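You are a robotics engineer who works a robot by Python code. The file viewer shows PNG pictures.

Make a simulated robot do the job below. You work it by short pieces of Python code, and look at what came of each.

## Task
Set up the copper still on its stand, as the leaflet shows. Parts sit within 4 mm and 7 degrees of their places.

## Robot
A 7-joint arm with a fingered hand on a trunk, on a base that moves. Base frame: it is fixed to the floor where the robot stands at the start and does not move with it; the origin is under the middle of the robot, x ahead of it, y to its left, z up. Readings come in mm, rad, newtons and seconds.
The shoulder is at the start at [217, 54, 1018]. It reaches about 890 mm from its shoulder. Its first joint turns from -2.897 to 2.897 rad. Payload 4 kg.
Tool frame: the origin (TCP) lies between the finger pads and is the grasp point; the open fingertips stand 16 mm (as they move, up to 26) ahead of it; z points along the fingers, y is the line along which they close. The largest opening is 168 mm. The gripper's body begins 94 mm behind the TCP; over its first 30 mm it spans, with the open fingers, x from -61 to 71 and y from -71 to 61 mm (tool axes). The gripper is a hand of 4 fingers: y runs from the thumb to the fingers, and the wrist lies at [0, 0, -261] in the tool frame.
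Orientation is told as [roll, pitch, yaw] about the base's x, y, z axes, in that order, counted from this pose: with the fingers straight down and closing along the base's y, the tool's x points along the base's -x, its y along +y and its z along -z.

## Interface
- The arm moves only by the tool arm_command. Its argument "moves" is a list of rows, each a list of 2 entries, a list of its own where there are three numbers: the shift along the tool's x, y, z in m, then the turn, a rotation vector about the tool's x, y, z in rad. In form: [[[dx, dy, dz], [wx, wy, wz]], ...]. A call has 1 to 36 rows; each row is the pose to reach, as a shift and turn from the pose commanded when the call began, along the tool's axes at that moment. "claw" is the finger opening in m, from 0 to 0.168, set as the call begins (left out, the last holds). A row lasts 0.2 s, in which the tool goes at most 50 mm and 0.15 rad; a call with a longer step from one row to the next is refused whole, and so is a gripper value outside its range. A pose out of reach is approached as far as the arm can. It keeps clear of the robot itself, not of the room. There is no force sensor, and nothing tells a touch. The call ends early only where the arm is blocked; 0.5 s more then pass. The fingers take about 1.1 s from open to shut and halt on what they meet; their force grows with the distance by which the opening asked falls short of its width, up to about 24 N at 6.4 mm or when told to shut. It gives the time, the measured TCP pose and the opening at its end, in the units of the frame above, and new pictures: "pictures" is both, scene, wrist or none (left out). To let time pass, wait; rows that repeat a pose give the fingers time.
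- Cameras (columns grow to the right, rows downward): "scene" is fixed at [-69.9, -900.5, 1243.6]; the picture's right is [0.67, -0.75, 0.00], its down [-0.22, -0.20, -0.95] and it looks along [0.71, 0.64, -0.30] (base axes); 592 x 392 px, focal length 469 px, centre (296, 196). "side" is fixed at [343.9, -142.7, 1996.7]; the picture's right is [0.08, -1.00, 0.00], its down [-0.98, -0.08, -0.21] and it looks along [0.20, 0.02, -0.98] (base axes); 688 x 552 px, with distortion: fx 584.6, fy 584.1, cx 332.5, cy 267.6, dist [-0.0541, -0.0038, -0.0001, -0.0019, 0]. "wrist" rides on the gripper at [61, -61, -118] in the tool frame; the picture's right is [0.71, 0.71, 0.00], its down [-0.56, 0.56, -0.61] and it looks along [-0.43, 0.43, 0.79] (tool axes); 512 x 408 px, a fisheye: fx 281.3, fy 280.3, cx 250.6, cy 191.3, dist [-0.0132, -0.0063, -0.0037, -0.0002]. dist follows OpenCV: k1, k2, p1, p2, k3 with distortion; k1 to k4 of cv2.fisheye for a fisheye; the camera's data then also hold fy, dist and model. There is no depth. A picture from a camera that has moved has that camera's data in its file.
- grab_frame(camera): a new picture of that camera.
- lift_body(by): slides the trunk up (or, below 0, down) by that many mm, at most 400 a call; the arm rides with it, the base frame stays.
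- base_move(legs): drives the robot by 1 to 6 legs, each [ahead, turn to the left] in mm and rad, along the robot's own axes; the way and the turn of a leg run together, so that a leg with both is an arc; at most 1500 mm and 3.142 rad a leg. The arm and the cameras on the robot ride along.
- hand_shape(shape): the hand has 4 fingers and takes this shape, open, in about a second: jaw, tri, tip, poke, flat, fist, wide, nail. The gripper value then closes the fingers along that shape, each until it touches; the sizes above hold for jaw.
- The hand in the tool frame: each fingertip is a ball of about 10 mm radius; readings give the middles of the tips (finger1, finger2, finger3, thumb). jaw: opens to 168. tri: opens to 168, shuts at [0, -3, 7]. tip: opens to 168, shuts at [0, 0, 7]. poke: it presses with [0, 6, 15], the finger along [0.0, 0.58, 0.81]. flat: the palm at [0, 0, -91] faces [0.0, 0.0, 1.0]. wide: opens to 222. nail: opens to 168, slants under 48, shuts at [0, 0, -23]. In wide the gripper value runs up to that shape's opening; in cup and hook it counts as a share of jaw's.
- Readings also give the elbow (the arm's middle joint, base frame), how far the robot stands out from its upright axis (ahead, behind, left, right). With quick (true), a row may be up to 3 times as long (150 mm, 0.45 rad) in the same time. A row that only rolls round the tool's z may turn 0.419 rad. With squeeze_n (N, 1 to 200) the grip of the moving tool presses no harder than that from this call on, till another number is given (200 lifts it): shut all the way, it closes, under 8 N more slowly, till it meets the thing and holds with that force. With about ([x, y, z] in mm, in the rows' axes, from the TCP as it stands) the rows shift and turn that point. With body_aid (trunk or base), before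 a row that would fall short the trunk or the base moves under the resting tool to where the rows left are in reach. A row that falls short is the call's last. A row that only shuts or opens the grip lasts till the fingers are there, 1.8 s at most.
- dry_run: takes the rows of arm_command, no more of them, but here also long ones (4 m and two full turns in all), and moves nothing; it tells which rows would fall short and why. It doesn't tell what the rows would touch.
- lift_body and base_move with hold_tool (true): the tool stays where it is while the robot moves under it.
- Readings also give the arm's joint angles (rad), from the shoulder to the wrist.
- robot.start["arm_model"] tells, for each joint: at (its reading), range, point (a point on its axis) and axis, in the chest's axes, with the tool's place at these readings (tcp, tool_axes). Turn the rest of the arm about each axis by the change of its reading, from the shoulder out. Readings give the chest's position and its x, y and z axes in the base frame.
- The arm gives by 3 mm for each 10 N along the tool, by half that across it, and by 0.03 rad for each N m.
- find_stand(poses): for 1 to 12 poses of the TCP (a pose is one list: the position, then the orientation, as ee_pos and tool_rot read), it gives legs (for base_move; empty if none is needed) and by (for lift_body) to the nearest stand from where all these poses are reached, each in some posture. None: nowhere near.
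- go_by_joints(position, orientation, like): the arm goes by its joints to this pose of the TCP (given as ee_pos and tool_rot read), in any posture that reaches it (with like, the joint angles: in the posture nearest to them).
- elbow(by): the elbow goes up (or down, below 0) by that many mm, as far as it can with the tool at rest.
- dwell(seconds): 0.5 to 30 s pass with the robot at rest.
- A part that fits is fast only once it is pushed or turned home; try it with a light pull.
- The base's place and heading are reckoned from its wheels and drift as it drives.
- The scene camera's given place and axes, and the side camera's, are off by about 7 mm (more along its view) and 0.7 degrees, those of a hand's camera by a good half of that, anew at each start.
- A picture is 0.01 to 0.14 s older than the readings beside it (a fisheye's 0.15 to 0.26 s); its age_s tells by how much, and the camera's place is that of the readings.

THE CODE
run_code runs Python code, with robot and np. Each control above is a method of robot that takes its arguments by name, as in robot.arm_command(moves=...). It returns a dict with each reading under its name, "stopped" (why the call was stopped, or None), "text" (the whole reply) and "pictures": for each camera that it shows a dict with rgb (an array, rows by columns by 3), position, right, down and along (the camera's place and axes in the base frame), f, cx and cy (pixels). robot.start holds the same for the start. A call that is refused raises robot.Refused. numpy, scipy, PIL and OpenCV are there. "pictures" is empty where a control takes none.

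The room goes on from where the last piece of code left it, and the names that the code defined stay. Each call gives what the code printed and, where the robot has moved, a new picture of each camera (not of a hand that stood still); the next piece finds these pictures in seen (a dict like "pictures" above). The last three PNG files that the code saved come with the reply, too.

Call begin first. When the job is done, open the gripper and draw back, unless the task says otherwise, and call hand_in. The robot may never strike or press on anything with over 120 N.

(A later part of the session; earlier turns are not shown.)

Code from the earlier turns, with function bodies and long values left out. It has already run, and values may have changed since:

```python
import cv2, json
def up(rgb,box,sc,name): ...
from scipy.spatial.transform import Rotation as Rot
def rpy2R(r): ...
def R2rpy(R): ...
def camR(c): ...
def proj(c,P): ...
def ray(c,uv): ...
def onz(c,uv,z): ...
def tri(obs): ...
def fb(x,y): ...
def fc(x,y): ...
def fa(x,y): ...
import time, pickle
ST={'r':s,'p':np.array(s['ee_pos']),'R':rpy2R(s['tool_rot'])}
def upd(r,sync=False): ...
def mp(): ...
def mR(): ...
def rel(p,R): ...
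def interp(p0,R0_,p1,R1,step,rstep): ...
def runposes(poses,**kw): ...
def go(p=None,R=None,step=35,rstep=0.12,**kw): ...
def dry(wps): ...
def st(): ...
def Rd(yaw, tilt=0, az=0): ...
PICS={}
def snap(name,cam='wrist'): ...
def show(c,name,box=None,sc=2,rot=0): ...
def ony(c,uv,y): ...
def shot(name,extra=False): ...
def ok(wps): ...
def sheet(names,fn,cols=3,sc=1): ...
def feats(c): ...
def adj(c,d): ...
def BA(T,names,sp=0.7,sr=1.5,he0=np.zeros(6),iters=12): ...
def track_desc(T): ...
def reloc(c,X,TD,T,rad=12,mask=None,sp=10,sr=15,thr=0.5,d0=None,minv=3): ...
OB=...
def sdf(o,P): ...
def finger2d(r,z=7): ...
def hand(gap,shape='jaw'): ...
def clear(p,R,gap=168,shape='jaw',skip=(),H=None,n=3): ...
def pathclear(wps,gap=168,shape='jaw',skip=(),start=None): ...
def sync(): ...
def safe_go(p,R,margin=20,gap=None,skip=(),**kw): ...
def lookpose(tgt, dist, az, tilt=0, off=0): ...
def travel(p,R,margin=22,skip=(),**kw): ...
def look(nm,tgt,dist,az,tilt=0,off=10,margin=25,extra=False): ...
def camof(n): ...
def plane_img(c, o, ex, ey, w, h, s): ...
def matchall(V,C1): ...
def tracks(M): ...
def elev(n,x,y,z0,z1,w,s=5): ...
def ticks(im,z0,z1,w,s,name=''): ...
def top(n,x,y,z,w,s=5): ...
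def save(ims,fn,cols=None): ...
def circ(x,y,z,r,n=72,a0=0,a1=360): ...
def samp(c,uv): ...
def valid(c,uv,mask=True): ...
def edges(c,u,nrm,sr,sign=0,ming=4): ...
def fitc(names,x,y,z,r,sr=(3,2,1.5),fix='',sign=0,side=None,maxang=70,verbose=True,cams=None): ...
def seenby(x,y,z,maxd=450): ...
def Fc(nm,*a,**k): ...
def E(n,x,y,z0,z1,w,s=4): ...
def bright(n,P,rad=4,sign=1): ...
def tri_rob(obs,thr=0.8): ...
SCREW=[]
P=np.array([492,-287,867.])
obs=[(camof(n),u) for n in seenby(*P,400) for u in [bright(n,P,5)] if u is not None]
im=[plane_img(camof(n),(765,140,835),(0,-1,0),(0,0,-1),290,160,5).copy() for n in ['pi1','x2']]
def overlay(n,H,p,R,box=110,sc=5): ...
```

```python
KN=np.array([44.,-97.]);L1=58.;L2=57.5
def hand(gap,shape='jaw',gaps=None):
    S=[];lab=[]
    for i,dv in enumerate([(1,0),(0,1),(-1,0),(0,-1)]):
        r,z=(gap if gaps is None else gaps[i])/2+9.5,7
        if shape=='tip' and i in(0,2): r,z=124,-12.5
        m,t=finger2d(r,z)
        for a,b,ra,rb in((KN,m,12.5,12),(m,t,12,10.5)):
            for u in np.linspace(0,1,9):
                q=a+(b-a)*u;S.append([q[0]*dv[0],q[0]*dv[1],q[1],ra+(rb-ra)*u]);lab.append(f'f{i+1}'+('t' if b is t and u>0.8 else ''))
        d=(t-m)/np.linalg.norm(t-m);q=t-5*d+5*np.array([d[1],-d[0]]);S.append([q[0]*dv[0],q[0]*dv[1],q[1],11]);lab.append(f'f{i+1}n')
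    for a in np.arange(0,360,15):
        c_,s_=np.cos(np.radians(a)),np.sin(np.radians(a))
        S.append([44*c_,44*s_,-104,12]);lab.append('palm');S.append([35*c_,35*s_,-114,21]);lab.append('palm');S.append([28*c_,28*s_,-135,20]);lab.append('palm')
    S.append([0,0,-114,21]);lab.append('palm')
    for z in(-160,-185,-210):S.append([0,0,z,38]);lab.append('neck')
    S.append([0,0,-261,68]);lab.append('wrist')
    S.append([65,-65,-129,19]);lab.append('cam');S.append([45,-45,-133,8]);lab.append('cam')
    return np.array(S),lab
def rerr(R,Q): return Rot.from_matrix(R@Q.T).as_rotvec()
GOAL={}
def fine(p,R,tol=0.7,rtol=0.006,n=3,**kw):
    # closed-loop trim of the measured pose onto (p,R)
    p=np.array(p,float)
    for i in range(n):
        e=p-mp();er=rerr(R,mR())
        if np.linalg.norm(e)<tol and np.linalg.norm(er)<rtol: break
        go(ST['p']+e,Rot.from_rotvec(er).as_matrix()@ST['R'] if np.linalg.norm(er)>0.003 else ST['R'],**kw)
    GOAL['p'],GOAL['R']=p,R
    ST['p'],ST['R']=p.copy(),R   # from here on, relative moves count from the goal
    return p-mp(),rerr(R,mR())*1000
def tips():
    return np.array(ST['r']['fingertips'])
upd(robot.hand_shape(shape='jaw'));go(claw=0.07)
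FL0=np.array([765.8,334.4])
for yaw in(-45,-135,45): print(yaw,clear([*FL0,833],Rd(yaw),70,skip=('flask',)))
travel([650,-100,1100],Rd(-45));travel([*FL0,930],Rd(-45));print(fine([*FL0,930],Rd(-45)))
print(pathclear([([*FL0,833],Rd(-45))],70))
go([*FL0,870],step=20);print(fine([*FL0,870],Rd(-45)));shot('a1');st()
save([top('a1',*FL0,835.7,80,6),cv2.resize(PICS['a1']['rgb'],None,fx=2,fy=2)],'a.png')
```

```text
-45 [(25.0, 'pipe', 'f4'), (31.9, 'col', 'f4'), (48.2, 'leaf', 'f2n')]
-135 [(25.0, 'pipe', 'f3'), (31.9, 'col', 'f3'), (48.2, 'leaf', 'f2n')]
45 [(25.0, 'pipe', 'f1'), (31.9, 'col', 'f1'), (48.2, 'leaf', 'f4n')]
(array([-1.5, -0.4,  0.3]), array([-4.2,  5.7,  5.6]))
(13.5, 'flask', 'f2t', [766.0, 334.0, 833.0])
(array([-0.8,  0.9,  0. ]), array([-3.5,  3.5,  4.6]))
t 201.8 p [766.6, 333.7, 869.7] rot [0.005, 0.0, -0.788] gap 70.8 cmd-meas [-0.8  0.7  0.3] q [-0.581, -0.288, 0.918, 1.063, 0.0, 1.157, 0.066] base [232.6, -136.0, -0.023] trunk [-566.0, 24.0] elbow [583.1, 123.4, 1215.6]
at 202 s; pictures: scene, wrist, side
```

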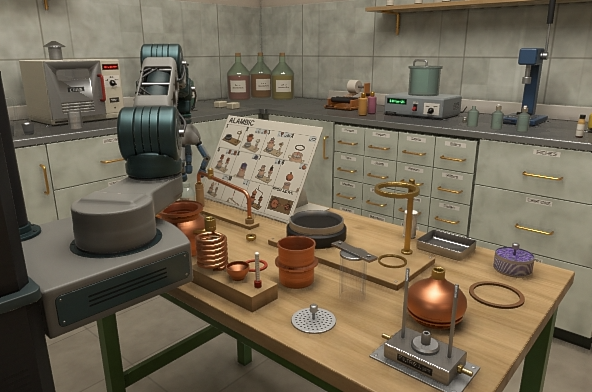

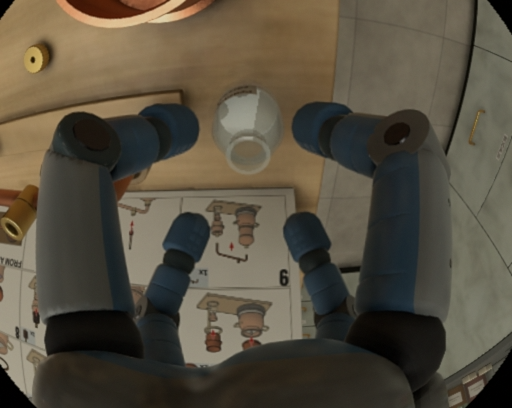

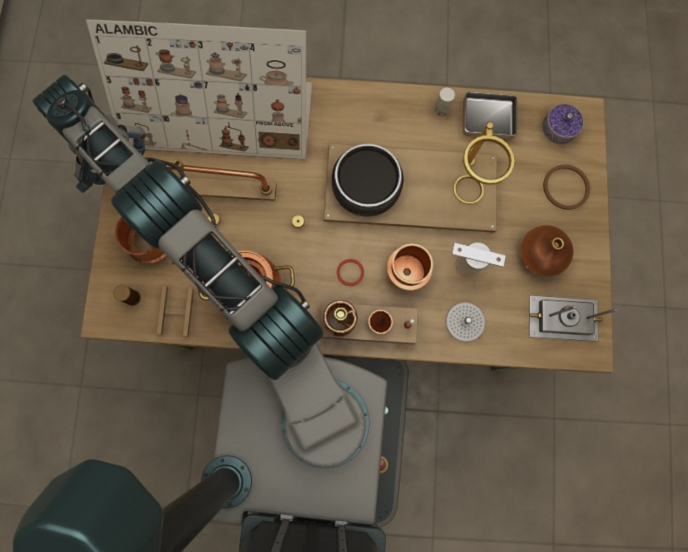

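```python
import os
_cnt=[0]
_save=save
def sv(ims,cols=None):
    _cnt[0]+=1;_save(ims,f'p{_cnt[0]}.png',cols);time.sleep(0.05)
FULL=np.full((408,512),255,np.uint8)
def nomask(n):
    c=dict(camof(n));c['mask']=FULL;return {n:c}
fitc(None,*FL0,835.7,13.6,fix='z',cams=nomask('a1'),sr=(3,2,1.2))
fitc(None,*FL0,835.7,10.4,fix='z',cams=nomask('a1'),sr=(3,2,1.2))
np.set_printoptions(precision=2)
p0=ST['p'].copy()
for d in [(0,0,0),(0,0,0),(0.5,0,0),(1,0,0),(2,0,0),(1,0,0),(0,0,0),(0,0,1),(0,0,0),(0,0,5),(0,0,0)]:
    go(p0+d);a=mp()-p0;upd(robot.dwell(seconds=0.5));print(d,a,mp()-p0,rerr(mR(),Rd(-45))*1000,ST['r']['trunk travel left (down, up)'])
np.set_printoptions(precision=1)
sv([top('a1',*FL0,835.7,80,6)])
```

```text
fit [765.  334.6 835.7  13.3] views 1 n 71 med 0.10
fit [764.9 334.6 835.7  10.7] views 1 n 72 med 0.15
(0, 0, 0) [ 0.8 -0.7 -0.2] [ 0.8 -0.7 -0.2] [ 3.53 -3.54 -2.6 ] [-566.0, 24.0]
(0, 0, 0) [ 0.8 -0.7 -0.2] [ 0.8 -0.7 -0.2] [ 3.53 -3.54 -2.6 ] [-566.0, 24.0]
(0.5, 0, 0) [ 0.8 -0.7 -0.2] [ 0.8 -0.7 -0.2] [ 3.53 -3.54 -2.6 ] [-566.0, 24.0]
(1, 0, 0) [ 1.5 -0.6 -0.7] [ 1.5 -0.6 -0.7] [ 3.53 -3.54 -2.6 ] [-566.0, 24.0]
(2, 0, 0) [ 3.4  0.1 -0.2] [ 3.1  0.2 -0.1] [ 3.53 -3.54 -2.6 ] [-566.0, 24.0]
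(1, 0, 0) [ 3.2  0.2 -0.1] [ 3.2  0.2 -0.1] [ 3.53 -3.54 -2.6 ] [-566.0, 24.0]
(0, 0, 0) [ 1.4 -0.7  1.4] [ 1.2 -0.9  0.3] [ 3.53 -3.54 -2.6 ] [-566.0, 24.0]
(0, 0, 1) [ 2.1 -1.1  2.3] [ 2.1 -1.   2.3] [ 3.53 -3.54 -2.6 ] [-566.0, 24.0]
(0, 0, 0) [ 2.1 -1.   2.3] [ 2.1 -1.   2.3] [ 3.53 -3.54 -2.6 ] [-566.0, 24.0]
(0, 0, 5) [ 0.6 -2.4  5.3] [ 0.6 -2.1  5.7] [ 3.53 -3.54 -2.6 ] [-566.0, 24.0]
(0, 0, 0) [ 1.6 -1.4  0.7] [ 1.5 -1.6  0.9] [ 3.53 -3.54 -2.6 ] [-566.0, 24.0]
at 211 s; pictures: scene, wrist, side, p1.png
```

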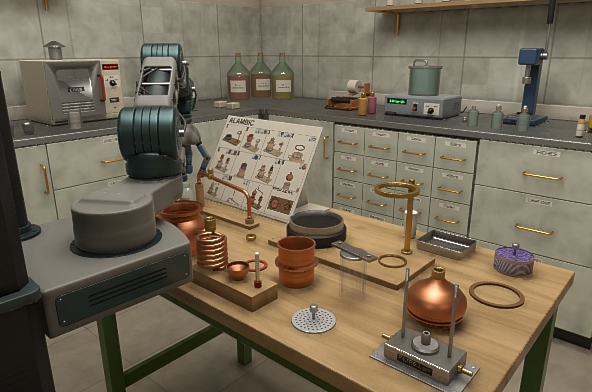

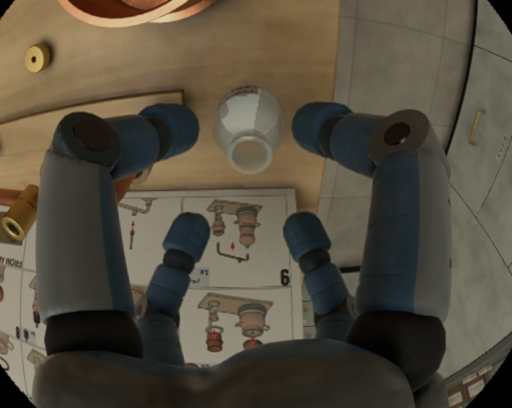

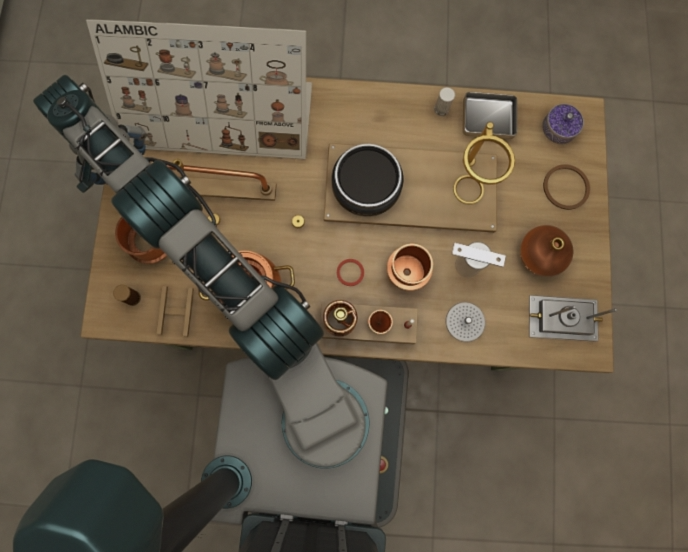

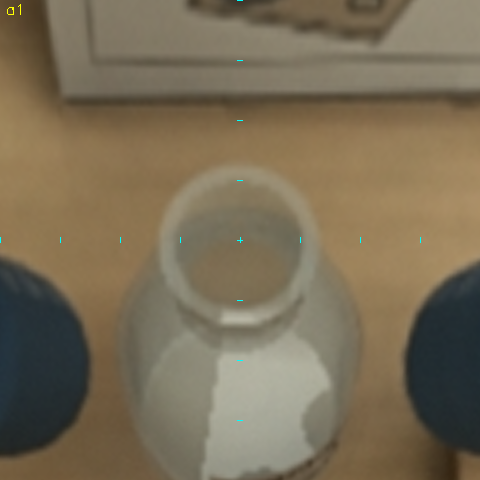

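```python
def Rt(az,tilt,roll):
    # fingers tilted by tilt towards azimuth az; roll 0: closing axis y is level
    return Rd(az+roll,tilt,az)
def tcp(pinch,R): return np.array(pinch,float)-7*R[:,2]
RING=np.array([804.0,-407.0])
print('place')
for tilt in(50,55,60,65):
  for roll in(45,-135):
    for az in(-40,-20,0):
        R=Rt(az,tilt,roll)
        print(tilt,roll,az,[clear(tcp([*RING,z],R),R,g,n=2) for z,g in((823,80),(835,60))])
print('pick')
for az in(-60,-45,-30,-15,0,15):
  for roll in(45,-135,-45):
    R=Rt(az,55,roll);p=tcp([*FL0,810],R)
    print(az,roll,clear(p,R,95,skip=('flask','table'),n=2),dry([([765,334,1000],Rd(-45)),(p+[0,0,150],R),(p,R)])[:150].split('\n')[0])
```

```text
place
50 45 -40 [[(2.9, 'post', 'f3n'), (7.0, 'low', 'f1t')], [(-1.7, 'ring', 'palm'), (7.7, 'post', 'f3n')]]
50 45 -20 [[(7.0, 'low', 'f1t'), (7.0, 'ring', 'palm')], [(-1.7, 'ring', 'palm'), (19.3, 'post', 'f3n')]]
50 45 0 [[(4.1, 'glass', 'palm'), (7.0, 'low', 'f1t')], [(-1.7, 'ring', 'palm'), (9.3, 'glass', 'palm')]]
50 -135 -40 [[(2.9, 'post', 'f1n'), (7.0, 'low', 'f3t')], [(-1.7, 'ring', 'palm'), (7.7, 'post', 'f1n')]]
50 -135 -20 [[(7.0, 'low', 'f3t'), (7.0, 'ring', 'palm')], [(-1.7, 'ring', 'palm'), (19.3, 'post', 'f1n')]]
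50 -135 0 [[(4.1, 'glass', 'palm'), (7.0, 'low', 'f3t')], [(-1.7, 'ring', 'palm'), (9.3, 'glass', 'palm')]]
55 45 -40 [[(4.8, 'low', 'f2t'), (5.8, 'post', 'f3n')], [(8.8, 'ring', 'palm'), (10.0, 'post', 'f3n')]]
55 45 -20 [[(4.8, 'low', 'f1t'), (6.6, 'board', 'f1n')], [(8.8, 'ring', 'palm'), (12.1, 'glass', 'palm')]]
55 45 0 [[(-4.6, 'glass', 'palm'), (4.8, 'low', 'f1t')], [(0.9, 'glass', 'palm'), (8.8, 'ring', 'palm')]]
55 -135 -40 [[(4.8, 'low', 'f4t'), (5.8, 'post', 'f1n')], [(8.8, 'ring', 'palm'), (10.0, 'post', 'f1n')]]
55 -135 -20 [[(4.8, 'low', 'f3t'), (6.6, 'board', 'f3n')], [(8.8, 'ring', 'palm'), (12.1, 'glass', 'palm')]]
55 -135 0 [[(-4.6, 'glass', 'palm'), (4.8, 'low', 'f3t')], [(0.9, 'glass', 'palm'), (8.8, 'ring', 'palm')]]
60 45 -40 [[(0.3, 'glass', 'cam'), (2.8, 'low', 'f2t')], [(10.9, 'glass', 'cam'), (12.4, 'post', 'f3n')]]
60 45 -20 [[(0.0, 'glass', 'palm'), (2.8, 'low', 'f1t')], [(4.7, 'glass', 'palm'), (15.8, 'low', 'f1n')]]
60 45 0 [[(-16.5, 'glass', 'palm'), (2.8, 'low', 'f1t')], [(-5.9, 'glass', 'palm'), (15.8, 'low', 'f1n')]]
60 -135 -40 [[(2.8, 'low', 'f4t'), (4.5, 'board', 'f3n')], [(12.4, 'post', 'f1n'), (15.8, 'low', 'f4n')]]
60 -135 -20 [[(0.0, 'glass', 'palm'), (2.8, 'low', 'f3t')], [(4.7, 'glass', 'palm'), (15.8, 'low', 'f3n')]]
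60 -135 0 [[(-16.5, 'glass', 'palm'), (2.8, 'low', 'f3t')], [(-5.9, 'glass', 'palm'), (15.8, 'low', 'f3n')]]
65 45 -40 [[(-10.9, 'glass', 'cam'), (1.0, 'low', 'f1t')], [(-0.6, 'glass', 'cam'), (14.2, 'low', 'f1n')]]
65 45 -20 [[(-11.7, 'glass', 'neck'), (1.0, 'low', 'f1t')], [(-3.5, 'glass', 'palm'), (14.2, 'low', 'f1n')]]
65 45 0 [[(-21.1, 'glass', 'palm'), (1.0, 'low', 'f1t')], [(-18.4, 'glass', 'palm'), (14.2, 'low', 'f1n')]]
65 -135 -40 [[(1.0, 'low', 'f3t'), (2.7, 'board', 'f3n')], [(14.2, 'low', 'f3n'), (15.0, 'post', 'f1n')]]
65 -135 -20 [[(-11.7, 'glass', 'neck'), (1.0, 'low', 'f3t')], [(-3.5, 'glass', 'palm'), (14.2, 'low', 'f3n')]]
65 -135 0 [[(-21.1, 'glass', 'palm'), (1.0, 'low', 'f3t')], [(-18.4, 'glass', 'palm'), (14.2, 'low', 'f3n')]]
pick
-60 45 [(14.2, 'pipe', 'f4t'), (33.0, 'col', 'f1n')] would fall short: row 2, 3 (row 2: the arm can't take that pose from this posture; short by 31.0 mm and 0.925 rad; no clear posture reaches the last p
-60 -135 [(14.2, 'pipe', 'f2t'), (33.0, 'col', 'f3n')] would fall short: row 2, 3 (row 2: joint 5 at its end (1 is at the shoulder); short by 14.0 mm and 1.03 rad; no clear posture reaches the last pose fr
-60 -45 [(14.2, 'pipe', 'f3t'), (33.0, 'col', 'f4n')] would fall short: row 2, 3 (row 2: joint 4, 6 at its end (1 is at the shoulder); short by 24.0 mm and 0.908 rad; no clear posture reaches the last pos
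-45 45 [(2.9, 'pipe', 'f4n'), (19.8, 'col', 'f1')] would fall short: row 2, 3 (row 2: the arm can't take that pose from this posture; short by 30.0 mm and 0.995 rad; no clear posture reaches the last p
-45 -135 [(2.9, 'pipe', 'f2n'), (19.8, 'col', 'f3')] would fall short: row 2, 3 (row 2: joint 5 at its end (1 is at the shoulder); short by 8.0 mm and 0.524 rad; no clear posture reaches the last pose fr
-45 -45 [(2.9, 'pipe', 'f3n'), (19.8, 'col', 'f4')] would fall short: row 2, 3 (row 2: joint 4, 6 at its end (1 is at the shoulder); short by 20.0 mm and 0.681 rad; no clear posture reaches the last pos
-30 45 [(-2.9, 'pipe', 'f4n'), (1.6, 'col', 'f1')] would fall short: row 2, 3 (row 2: the arm can't take that pose from this posture; short by 28.0 mm and 1.082 rad; another posture of the arm reaches 
-30 -135 [(-2.9, 'pipe', 'f2n'), (1.6, 'col', 'f3')] every row is in reach
-30 -45 [(-2.9, 'pipe', 'f3n'), (1.6, 'col', 'f4')] every row is in reach
-15 45 [(-10.0, 'col', 'f1'), (1.8, 'pipe', 'f4n')] would fall short: row 2, 3 (row 2: joint 4, 6 at its end (1 is at the shoulder); short by 21.0 mm and 0.96 rad; another posture of the arm reaches the
-15 -135 [(-10.0, 'col', 'f3'), (1.8, 'pipe', 'f2n')] every row is in reach
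-15 -45 [(-10.0, 'col', 'f4'), (1.8, 'pipe', 'f3n')] every row is in reach
0 45 [(-20.6, 'col', 'f1'), (0.9, 'pipe', 'f1n')] would fall short: row 2, 3 (row 2: joint 4, 5, 6 at its end (1 is at the shoulder); short by 20.0 mm and 0.925 rad; another posture of the arm reaches
0 -135 [(-20.6, 'col', 'f3'), (0.9, 'pipe', 'f3n')] every row is in reach
0 -45 [(-20.6, 'col', 'f4'), (0.9, 'pipe', 'f4n')] every row is in reach
15 45 [(-19.9, 'col', 'palm'), (-5.5, 'pipe', 'f1n')] would fall short: row 2, 3 (row 2: joint 4, 5, 6 at its end (1 is at the shoulder); short by 19.0 mm and 1.065 rad; another posture of the arm reaches
15 -135 [(-19.9, 'col', 'palm'), (-5.5, 'pipe', 'f3n')] every row is in reach
15 -45 [(-39.7, 'col', 'cam'), (-5.5, 'pipe', 'f4n')] every row is in reach
at 211 s; pictures: scene, wrist, side
```

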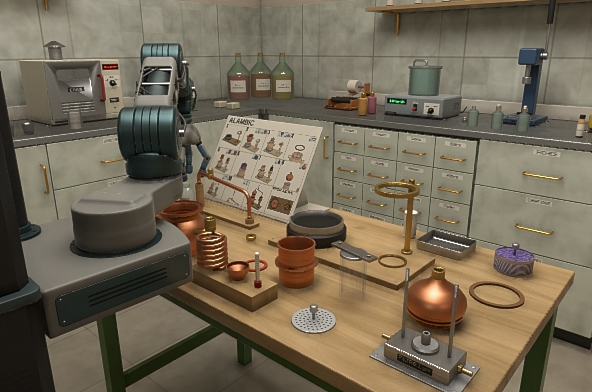

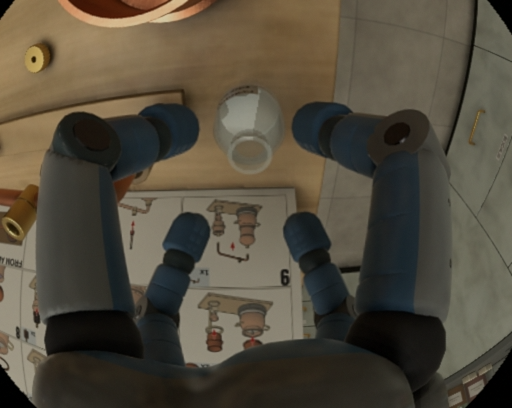

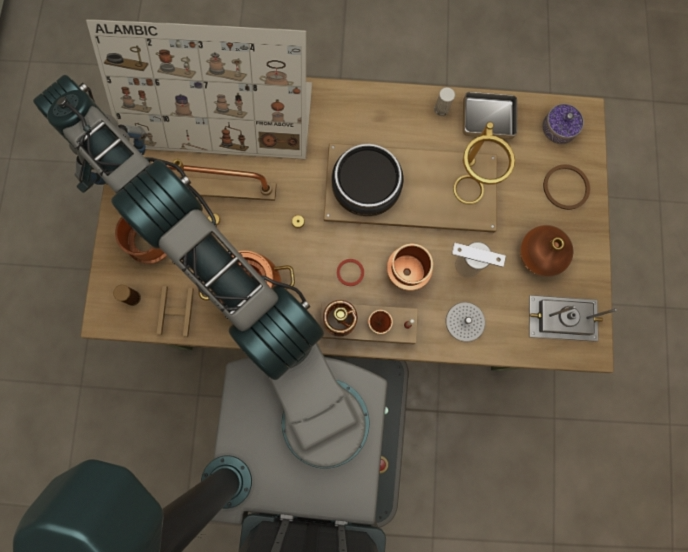

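```python
sv([top(n,636,-415,865,140,3) for n in['v2','v3','v15','cd1']]+[E('C0',636,-415,750,890,140,3),top('S0',525,-610,810,240,1.75),top('S0',970,-440,775,240,1.75),top('S0',560,170,765,420,1)],4)
res=[]
for x in range(600,1000,15):
  for y in range(-600,200,15):
    onboard=713+28<x<893-28 and -473+28<y<-91-28
    z0=774.5 if onboard else 761
    P=np.array([[x,y,z0+12],[x,y,z0+60]],float)
    d=min(sdf(o,P).min() for k,v in OB.items() if k not in('table','flask','board') for o in v)
    if not onboard: d=min(d,sdf(OB['board'][0],P).min())
    if d<45 or np.hypot(x-590,y+140)<65 or np.hypot(x-698,y+25)<45 or np.hypot(x-698,y-135)<45 or np.hypot(x-836,y+633)<90: continue
    for az in(-45,-30,-15,0,15):
        R=Rt(az,55,-135);c=clear(tcp([x,y,z0+50],R),R,90,skip=('flask','table','board'),n=1)[0]
        res.append((c[0],x,y,az,c[1:],onboard))
print(sorted(res,reverse=True)[:25])
```

```text
[(31.4, 885, -555, -15, ('dome', 'palm'), False), (27.6, 885, -525, 15, ('dome', 'palm'), False), (26.8, 885, -540, 0, ('dome', 'palm'), False), (26.8, 885, -540, -15, ('low', 'f4'), False), (25.9, 885, -540, 15, ('dome', 'palm'), False), (25.8, 885, -525, 0, ('low', 'f4'), False), (25.1, 885, -555, 15, ('dome', 'palm'), False), (24.4, 885, -555, 0, ('dome', 'palm'), False), (23.8, 870, -540, -15, ('low', 'f4'), False), (22.2, 945, -330, -15, ('tray', 'f2t'), False), (20.4, 870, -525, 0, ('dome', 'palm'), False), (18.7, 750, -45, 0, ('pot', 'cam'), False), (16.3, 870, -525, 15, ('dome', 'palm'), False), (16.2, 990, -270, -45, ('hot', 'palm'), False), (16.1, 870, -540, 0, ('dome', 'palm'), False), (15.5, 885, -525, -15, ('low', 'f4'), False), (15.1, 990, -255, -45, ('hot', 'palm'), False), (15.0, 990, -270, 0, ('tray', 'f2n'), False), (14.9, 765, -45, 15, ('hot', 'f3n'), False),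 (14.7, 870, -540, 15, ('dome', 'palm'), False), (14.7, 855, -540, -15, ('dome', 'f3'), False), (14.7, 855, -540, -30, ('low', 'f4'), False), (13.9, 990, -240, -45, ('hot', 'f3'), False), (13.3, 990, -255, 0, ('hot', 'palm'), False), (12.5, 870, -525, -15, ('low', 'f4'), False)]
at 211 s; pictures: p2.png
```

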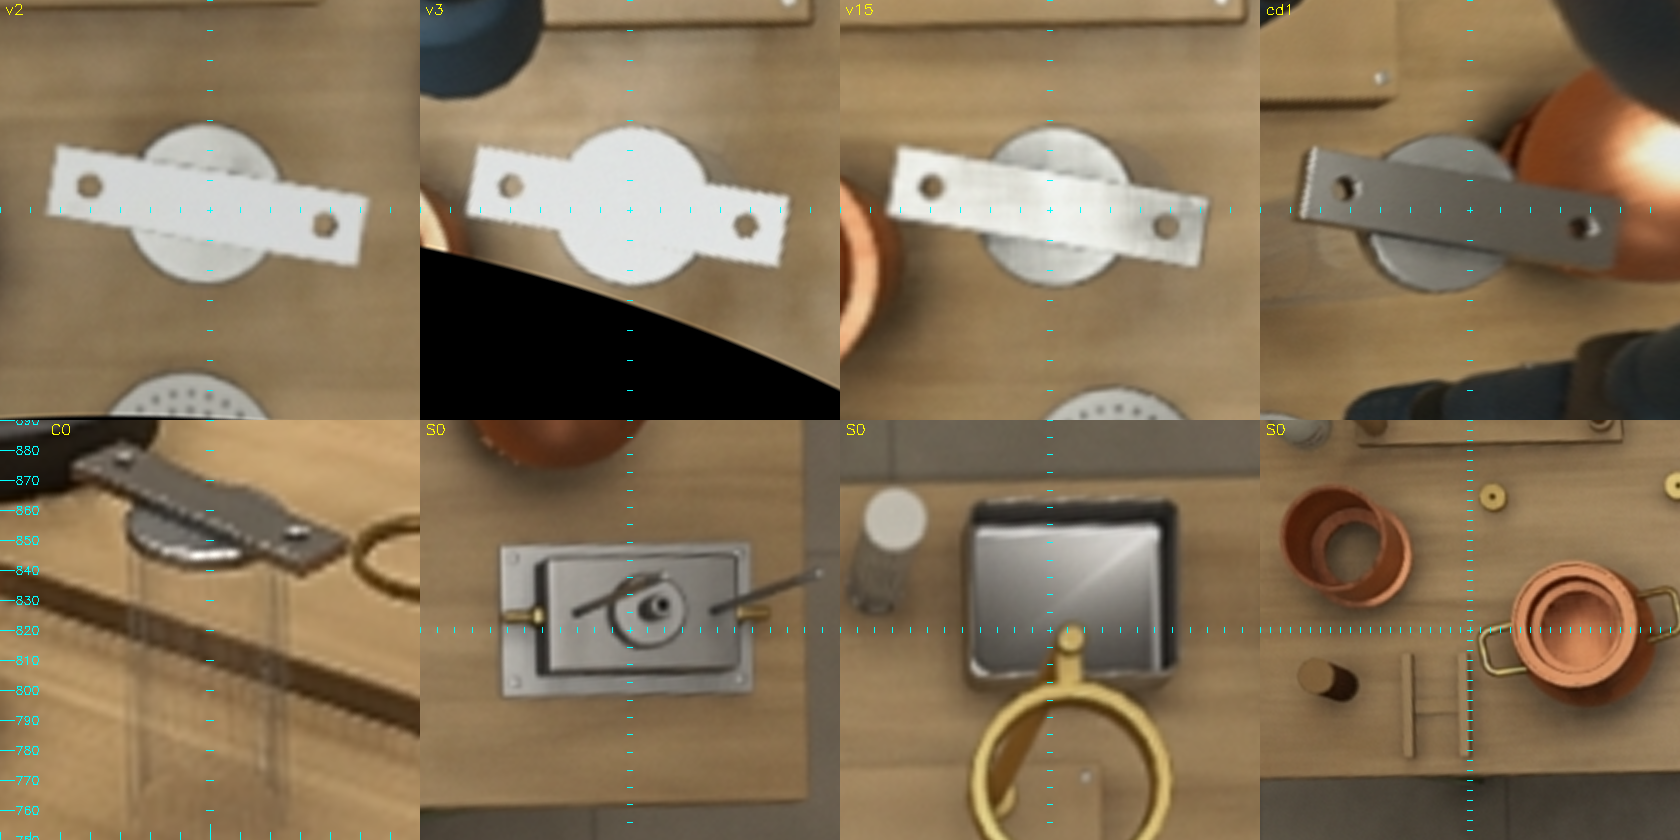

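```python
OB['glass']=[('cyl',637.3,-414.5,27,761,859.5)]+[('cap',(646+d,-364,862),(629+d,-465,862),3.5) for d in(-9,-3,3,9)]
OB['appar']=[('box',(487,-680,761),(575,-535,772)),('box',(500,-675,761),(570,-560,812)),('cap',(534,-577,800),(534,-577,945),5),('cap',(536,-657,800),(536,-657,945),5)]
n1=onz(camof('S0'),fb(570,378),771);n2=onz(camof('S0'),fb(359,373),771);rr=onz(camof('S0'),fb(701,505),765);print(n1,n2,rr)
OB['nuts']=[('cyl',*n1[:2],12,761,772),('cyl',*n2[:2],12,761,772)];OB['red']=[('tor',*rr[:2],763,24,3.5)]
OB['pot']=[('cyl',547,48,69,761,830),('cyl',547,48,57.5,761,873),('cap',(583,-40,842),(545,-48,842),6),('cap',(583,-40,842),(577,-5,842),6),('cap',(538,-10,842),(545,-48,842),6),('cap',(550,144,842),(511,136,842),6)]
res=[]
for x in range(690,830,8):
  for y in range(-80,0,6):
    P=np.array([[x,y,768],[x,y,820]],float)
    d=min(sdf(o,P).min() for k,v in OB.items() if k not in('table','flask') for o in v)
    if d<35: continue
    for az in(-10,0,10,20,30):
        R=Rt(az,55,-135);c=clear(tcp([x,y,811],R),R,90,skip=('flask','table'),n=1)[0]
        res.append((c[0],x,y,az,c[1:],round(d)))
print(sorted(res,reverse=True)[:10])
for az in(-35,-30,-25,-20,-15):
    R=Rt(az,55,-135);print(az,[clear(tcp([*RING,z],R),R,g,n=3) for z,g in((824.5,85),(835,60))])
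```

```text
[702.2 -39.  771. ] [691.4 145.3 771. ] [ 600.2 -161.8  765. ]
[(5.3, 754, -26, 0, ('pipe', 'f1'), 41), (5.2, 754, -32, 0, ('board', 'f3n'), 40), (4.5, 778, -26, 20, ('board', 'f3n'), 44), (4.5, 754, -38, -10, ('pipe', 'f4n'), 40), (3.9, 802, -26, 20, ('pipe', 'f4n'), 35), (3.9, 794, -26, 20, ('pipe', 'f4n'), 43), (3.9, 786, -26, 20, ('pipe', 'f4n'), 44), (3.5, 794, -20, 30, ('hot', 'f3'), 39), (3.4, 762, -32, 0, ('pipe', 'f4n'), 48), (2.9, 754, -26, 30, ('board', 'f3'), 41)]
-35 [[(5.9, 'low', 'f3t'), (6.8, 'board', 'f3n'), (8.9, 'post', 'f1n')], [(8.8, 'ring', 'palm'), (12.6, 'post', 'f1n'), (17.7, 'low', 'f3n')]]
-30 [[(5.9, 'low', 'f4t'), (6.8, 'board', 'f3n'), (12.4, 'post', 'f1t')], [(8.8, 'ring', 'palm'), (15.4, 'post', 'f1n'), (17.7, 'low', 'f3n')]]
-25 [[(5.9, 'low', 'f3t'), (6.8, 'board', 'f3n'), (11.3, 'glass', 'palm')], [(8.8, 'ring', 'palm'), (16.0, 'glass', 'palm'), (17.7, 'low', 'f4n')]]
-20 [[(5.9, 'low', 'f3t'), (6.8, 'board', 'f3n'), (8.3, 'glass', 'palm')], [(8.8, 'ring', 'palm'), (14.3, 'glass', 'palm'), (17.7, 'low', 'f3n')]]
-15 [[(5.9, 'low', 'f4t'), (6.8, 'board', 'f3n'), (7.1, 'glass', 'palm')], [(8.8, 'ring', 'palm'), (12.5, 'glass', 'palm'), (17.7, 'low', 'f4n')]]
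at 211 s; pictures: none, as the robot has not moved
```

```python
HELD={'S':None}
_hand=hand
def hand(gap,shape='jaw',gaps=None):
    S,lab=_hand(gap,shape,gaps)
    if HELD['S'] is not None: S=np.vstack([S,HELD['S']]);lab=lab+['held']*len(HELD['S'])
    return S,lab
def spheres_rev(x,y,prof,rs=4):
    # prof: list of (r,z) outer points
    out=[]
    for r,z in prof:
        if r<=rs: out.append([x,y,z,r]);continue
        for a in np.linspace(0,2*np.pi,max(6,int(2*np.pi*r/7)),endpoint=False): out.append([x+(r-rs)*np.cos(a),y+(r-rs)*np.sin(a),z,rs])
    return np.array(out,float)
def hold(name,W):
    W=W.copy();W[:,:3]=(W[:,:3]-mp())@mR();HELD['S']=W;HELD['name']=name;HELD['ob']=OB.pop(name,None)
def unhold(): HELD['S']=None
def grip(claw,n=None,wait=2):
    kw={} if n is None else {'squeeze_n':n}
    r=runposes([(ST['p'],ST['R'])]*wait,claw=claw,**kw);print('gap',r['finger_gap'],'tips',r['fingertips'],'p',mp());return r
FL0=np.array([765.4,334.5]);R=Rd(-45)
go([*FL0,833],R,step=15,claw=0.056);print(fine([*FL0,833],R))
grip(0.0,8,1);shot('a2')
hold('flask',spheres_rev(*FL0,[(25,765),(25,780),(25,795),(20,808),(13,832)]))
go([*FL0,860],step=10);shot('a3');st();print(tips())
sv([cv2.resize(PICS[n]['rgb'][60:260,150:350],None,fx=4,fy=4,interpolation=cv2.INTER_CUBIC) for n in('a2','a3')])
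```

```text
(array([ 0.1, -0.7, -1.4]), array([-0.7,  0.7, -5.4]))
gap 21.3 tips [[19.4, -0.6, 5.9], [-0.1, 21.0, 6.9], [-21.2, 0.0, 6.0], [-0.3, -18.4, 6.9]] p [765.4 335.2 834.3]
t 218.0 p [764.1, 334.6, 860.4] rot [0.005, 0.0, -0.781] gap 20.9 cmd-meas [ 1.3 -0.1 -0.4] q [-0.583, -0.293, 0.927, 1.079, 0.0, 1.133, 0.063] base [232.6, -136.0, -0.023] trunk [-566.0, 24.0] elbow [582.0, 129.9, 1213.8]
[[ 19.4   0.8   5.7]
 [ -0.1  21.    6.9]
 [-20.2   0.4   6.1]
 [  0.3 -17.7   5.5]]
at 218 s; pictures: scene, wrist, side, p3.png
```

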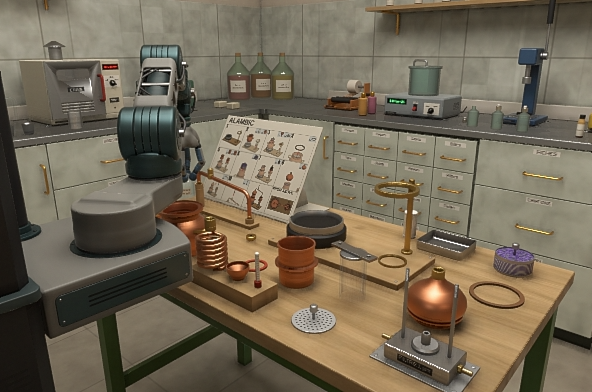

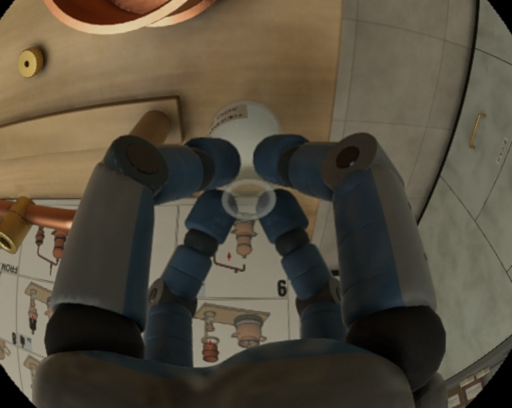

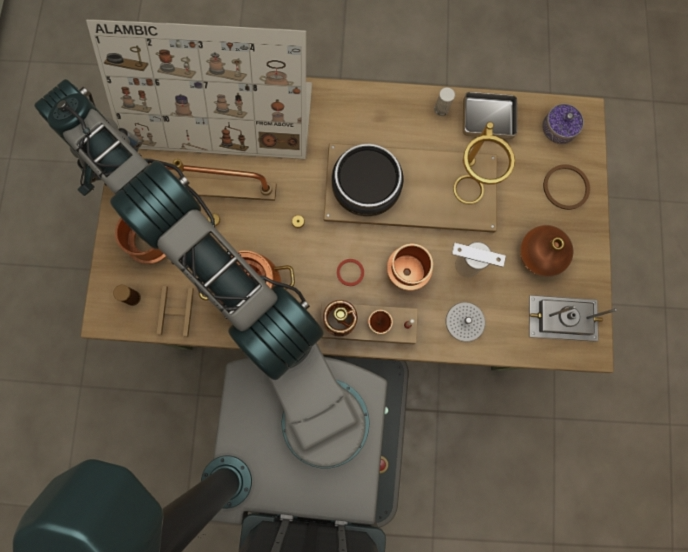

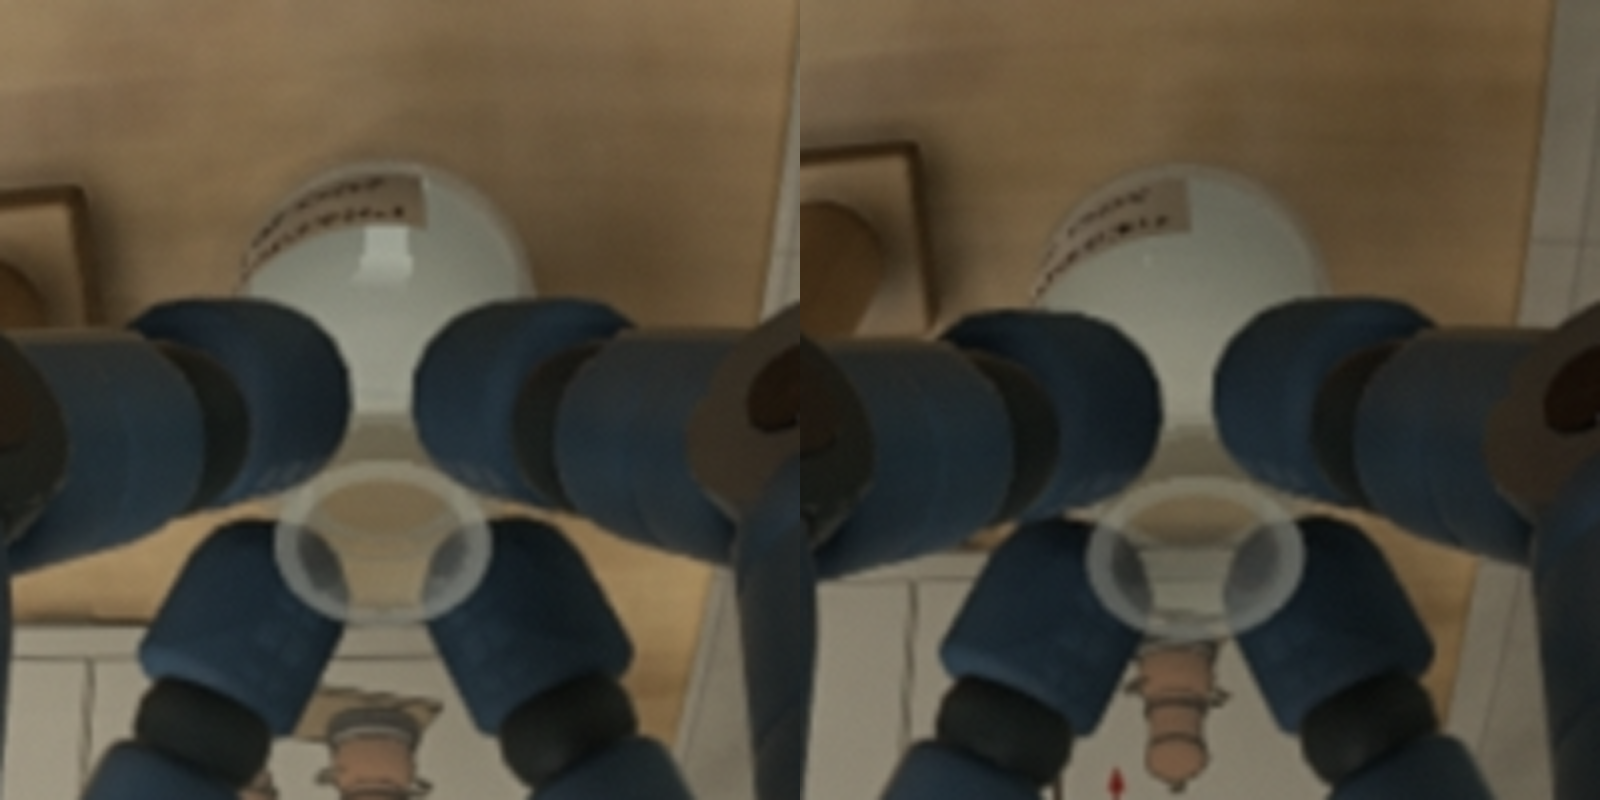

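```python
def crop(n,box,sc=4): 
    return cv2.resize(PICS[n]['rgb'][box[1]:box[3],box[0]:box[2]],None,fx=sc,fy=sc,interpolation=cv2.INTER_CUBIC)
upd(robot.dwell(seconds=2));shot('a4');print(tips())
upd(robot.dwell(seconds=2));shot('a5');print(tips())
sv([crop(n,(170,80,330,240),3.5) for n in('a3','a4','a5')])
```

```text
[[ 19.4   0.8   5.7]
 [ -0.1  21.    6.9]
 [-20.2   0.4   6.1]
 [  0.4 -18.    6.1]]
[[ 19.4   0.8   5.7]
 [ -0.1  21.    6.9]
 [-20.2   0.4   6.1]
 [ -0.1 -17.5   7.4]]
at 223 s; pictures: scene, wrist, side, p4.png
```

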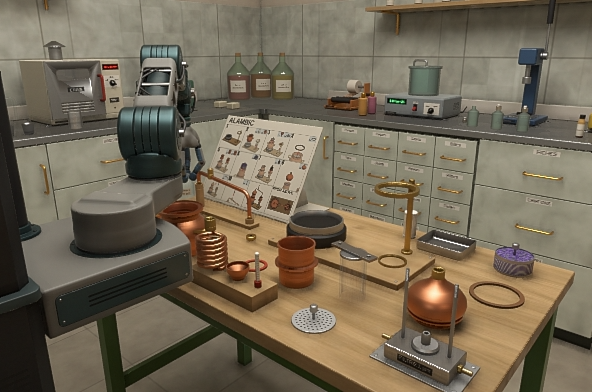

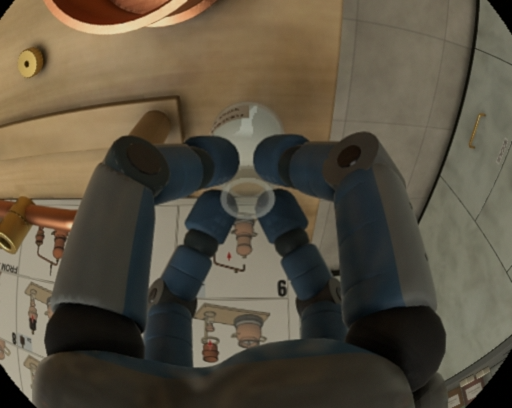

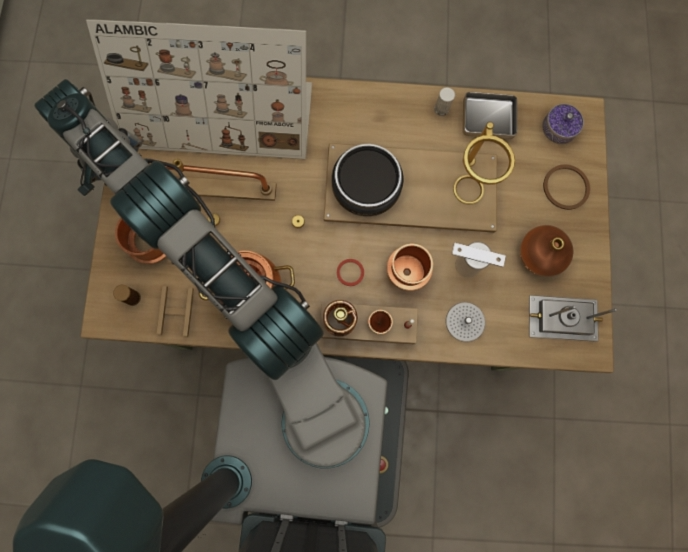

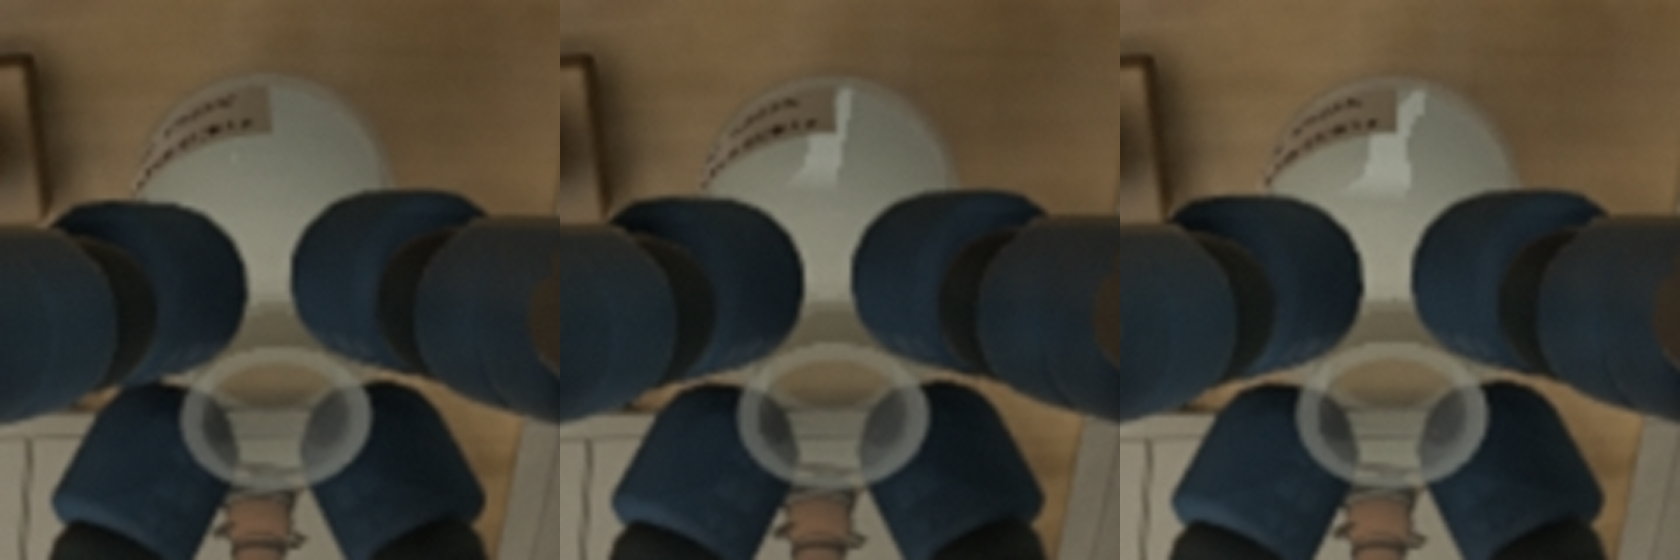

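```python
def path(wps,margin=10,skip=(),step=30,**kw):
    wps=[(np.array(p,float),R) for p,R in wps]
    w=pathclear(wps,ST['r']['finger_gap'] if 'claw' not in kw else max(kw['claw']*1000,ST['r']['finger_gap']),ST['r']['shape'],skip);print('clear',w)
    if w[0]<margin: raise RuntimeError('too close')
    o,t=ok(wps)
    if not o: raise RuntimeError(t)
    for p,R in wps: go(p,R,step=step,**kw)
SP=np.array([868,-540.]);R=Rd(-45)
path([([755,325,1000],R),([690,150,1020],R),([700,-300,1060],R),([735,-520,1020],R),([810,-545,935],R),([*SP,870],R)],skip=('table',))
print(fine([*SP,870],R));go([*SP,842],step=10);print(fine([*SP,842],R));shot('a6',True);st()
sv([crop('a6',(170,80,330,240),3.5),E('a6_scene',*SP,740,880,140,4)])
```

```text
clear (18.9, 'ring', 'held', [720.0, -427.0, 1037.0])
(array([-0.9,  1.1,  0.2]), array([-1.4,  2.8,  3.6]))
(array([0.3, 1.2, 1.9]), array([-2.8,  4.2,  3.6]))
t 240.6 p [867.6, -541.1, 839.9] rot [0.005, 0.001, -0.789] gap 20.2 cmd-meas [0.4 1.1 2.1] q [0.644, -0.07, 1.173, 0.689, -0.012, 1.281, -1.368] base [232.6, -136.0, -0.023] trunk [-566.0, 24.0] elbow [633.0, -386.2, 1149.0]
at 241 s; pictures: scene, wrist, side, p5.png
```

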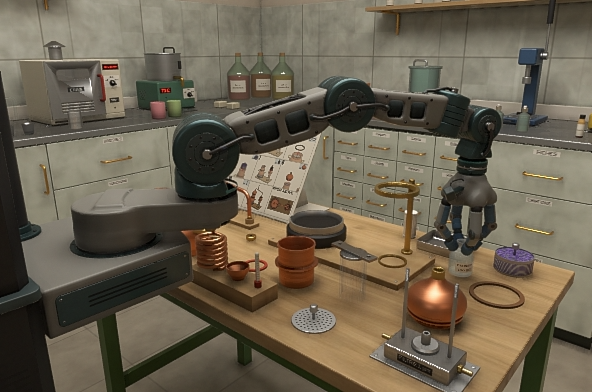

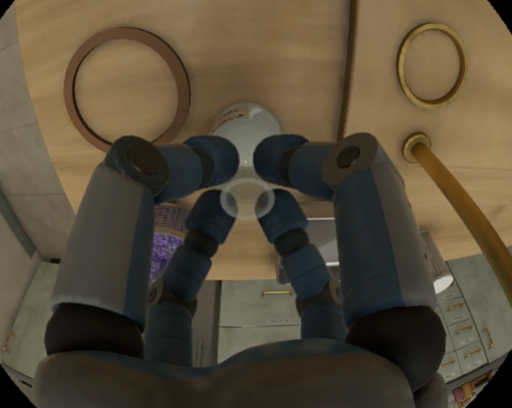

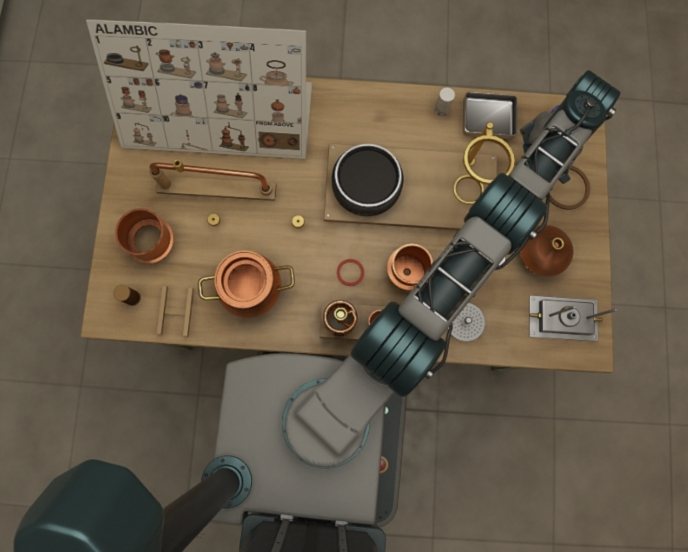

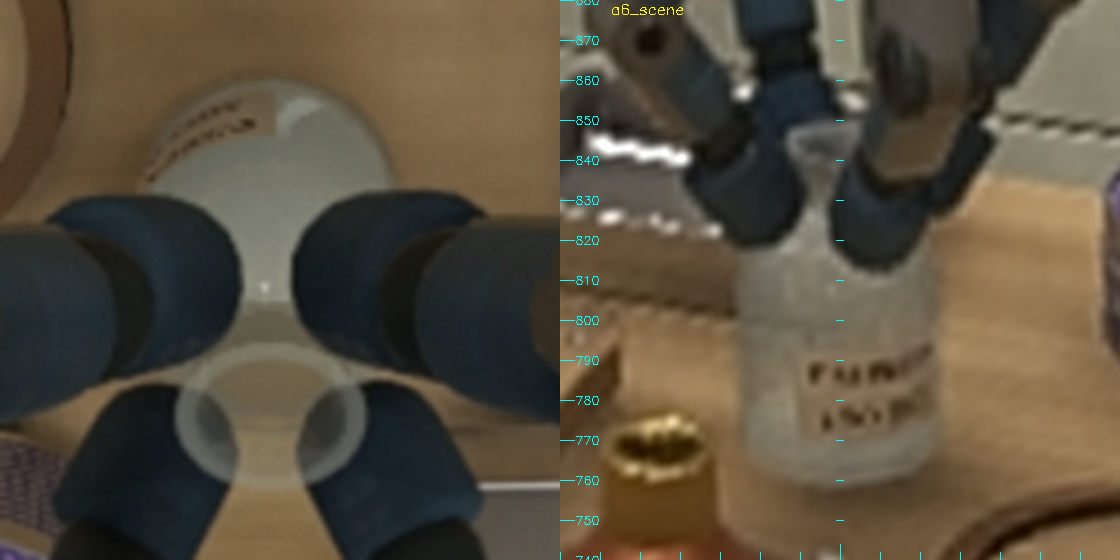

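```python
for z in(837,834.5,833):
    go([*SP,z],step=3);print(z,mp(),tips()[:,2])
grip(0.07,None,3);unhold()
go([*SP,875],step=12);shot('a7')
p=fitc(None,*SP,835.7,13.5,fix='z',cams=nomask('a7'),sr=(5,3,1.2));p=fitc(None,*p[:2],835.7,10.5,fix='z',cams=nomask('a7'),sr=(2,1.2))
FL1=p[:2];OB['flask']=[('cyl',*FL1,25,761,812),('cyl',*FL1,13.6,761,836)]
Rg=Rt(-15,55,-135)
for g in(90,100): print(clear(tcp([*FL1,811],Rg),Rg,g,n=5))
for back in([0,0,60],-60*Rg[:,2],[-50,13,20]):
    print(back,pathclear([(tcp([*FL1,811],Rg),Rg)],100,skip=('table',),start=(tcp([*FL1,811],Rg)+back,Rg)))
sv([top('a7',*FL1,835.7,80,6)])
```

```text
837 [ 867.2 -540.2  835.7] [5.7 6.9 6.1 7.4]
834.5 [ 866.3 -541.3  831.8] [5.7 6.9 6.1 7.4]
833 [ 868.1 -540.5  831.8] [5.7 6.9 6.1 7.4]
gap 69.4 tips [[44.0, 0.1, 7.8], [0.1, 43.6, 7.0], [-44.8, 0.1, 6.1], [0.2, -43.9, 7.4]] p [ 868.1 -540.5  831.7]
fit [ 867.9 -539.3  835.7   13.4] views 1 n 71 med 0.15
fit [ 867.8 -539.3  835.7   10.7] views 1 n 72 med 0.20
[(5.5, 'table', 'f3n'), (6.7, 'board', 'f4'), (8.9, 'flask', 'f3t'), (23.0, 'low', 'f4'), (24.9, 'dome', 'palm')]
[(2.8, 'board', 'f4n'), (2.9, 'table', 'f3n'), (13.0, 'flask', 'f4t'), (21.4, 'low', 'f4'), (24.9, 'dome', 'palm')]
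[0, 0, 60] (-1.4, 'ring', 'cam', [862.0, -538.0, 863.0])
[-47.5  12.7  34.4] (1.1, 'dome', 'f3', [824.0, -528.0, 843.0])
[-50, 13, 20] (-3.8, 'dome', 'f3', [822.0, -527.0, 831.0])
at 246 s; pictures: scene, wrist, side, p6.png
```

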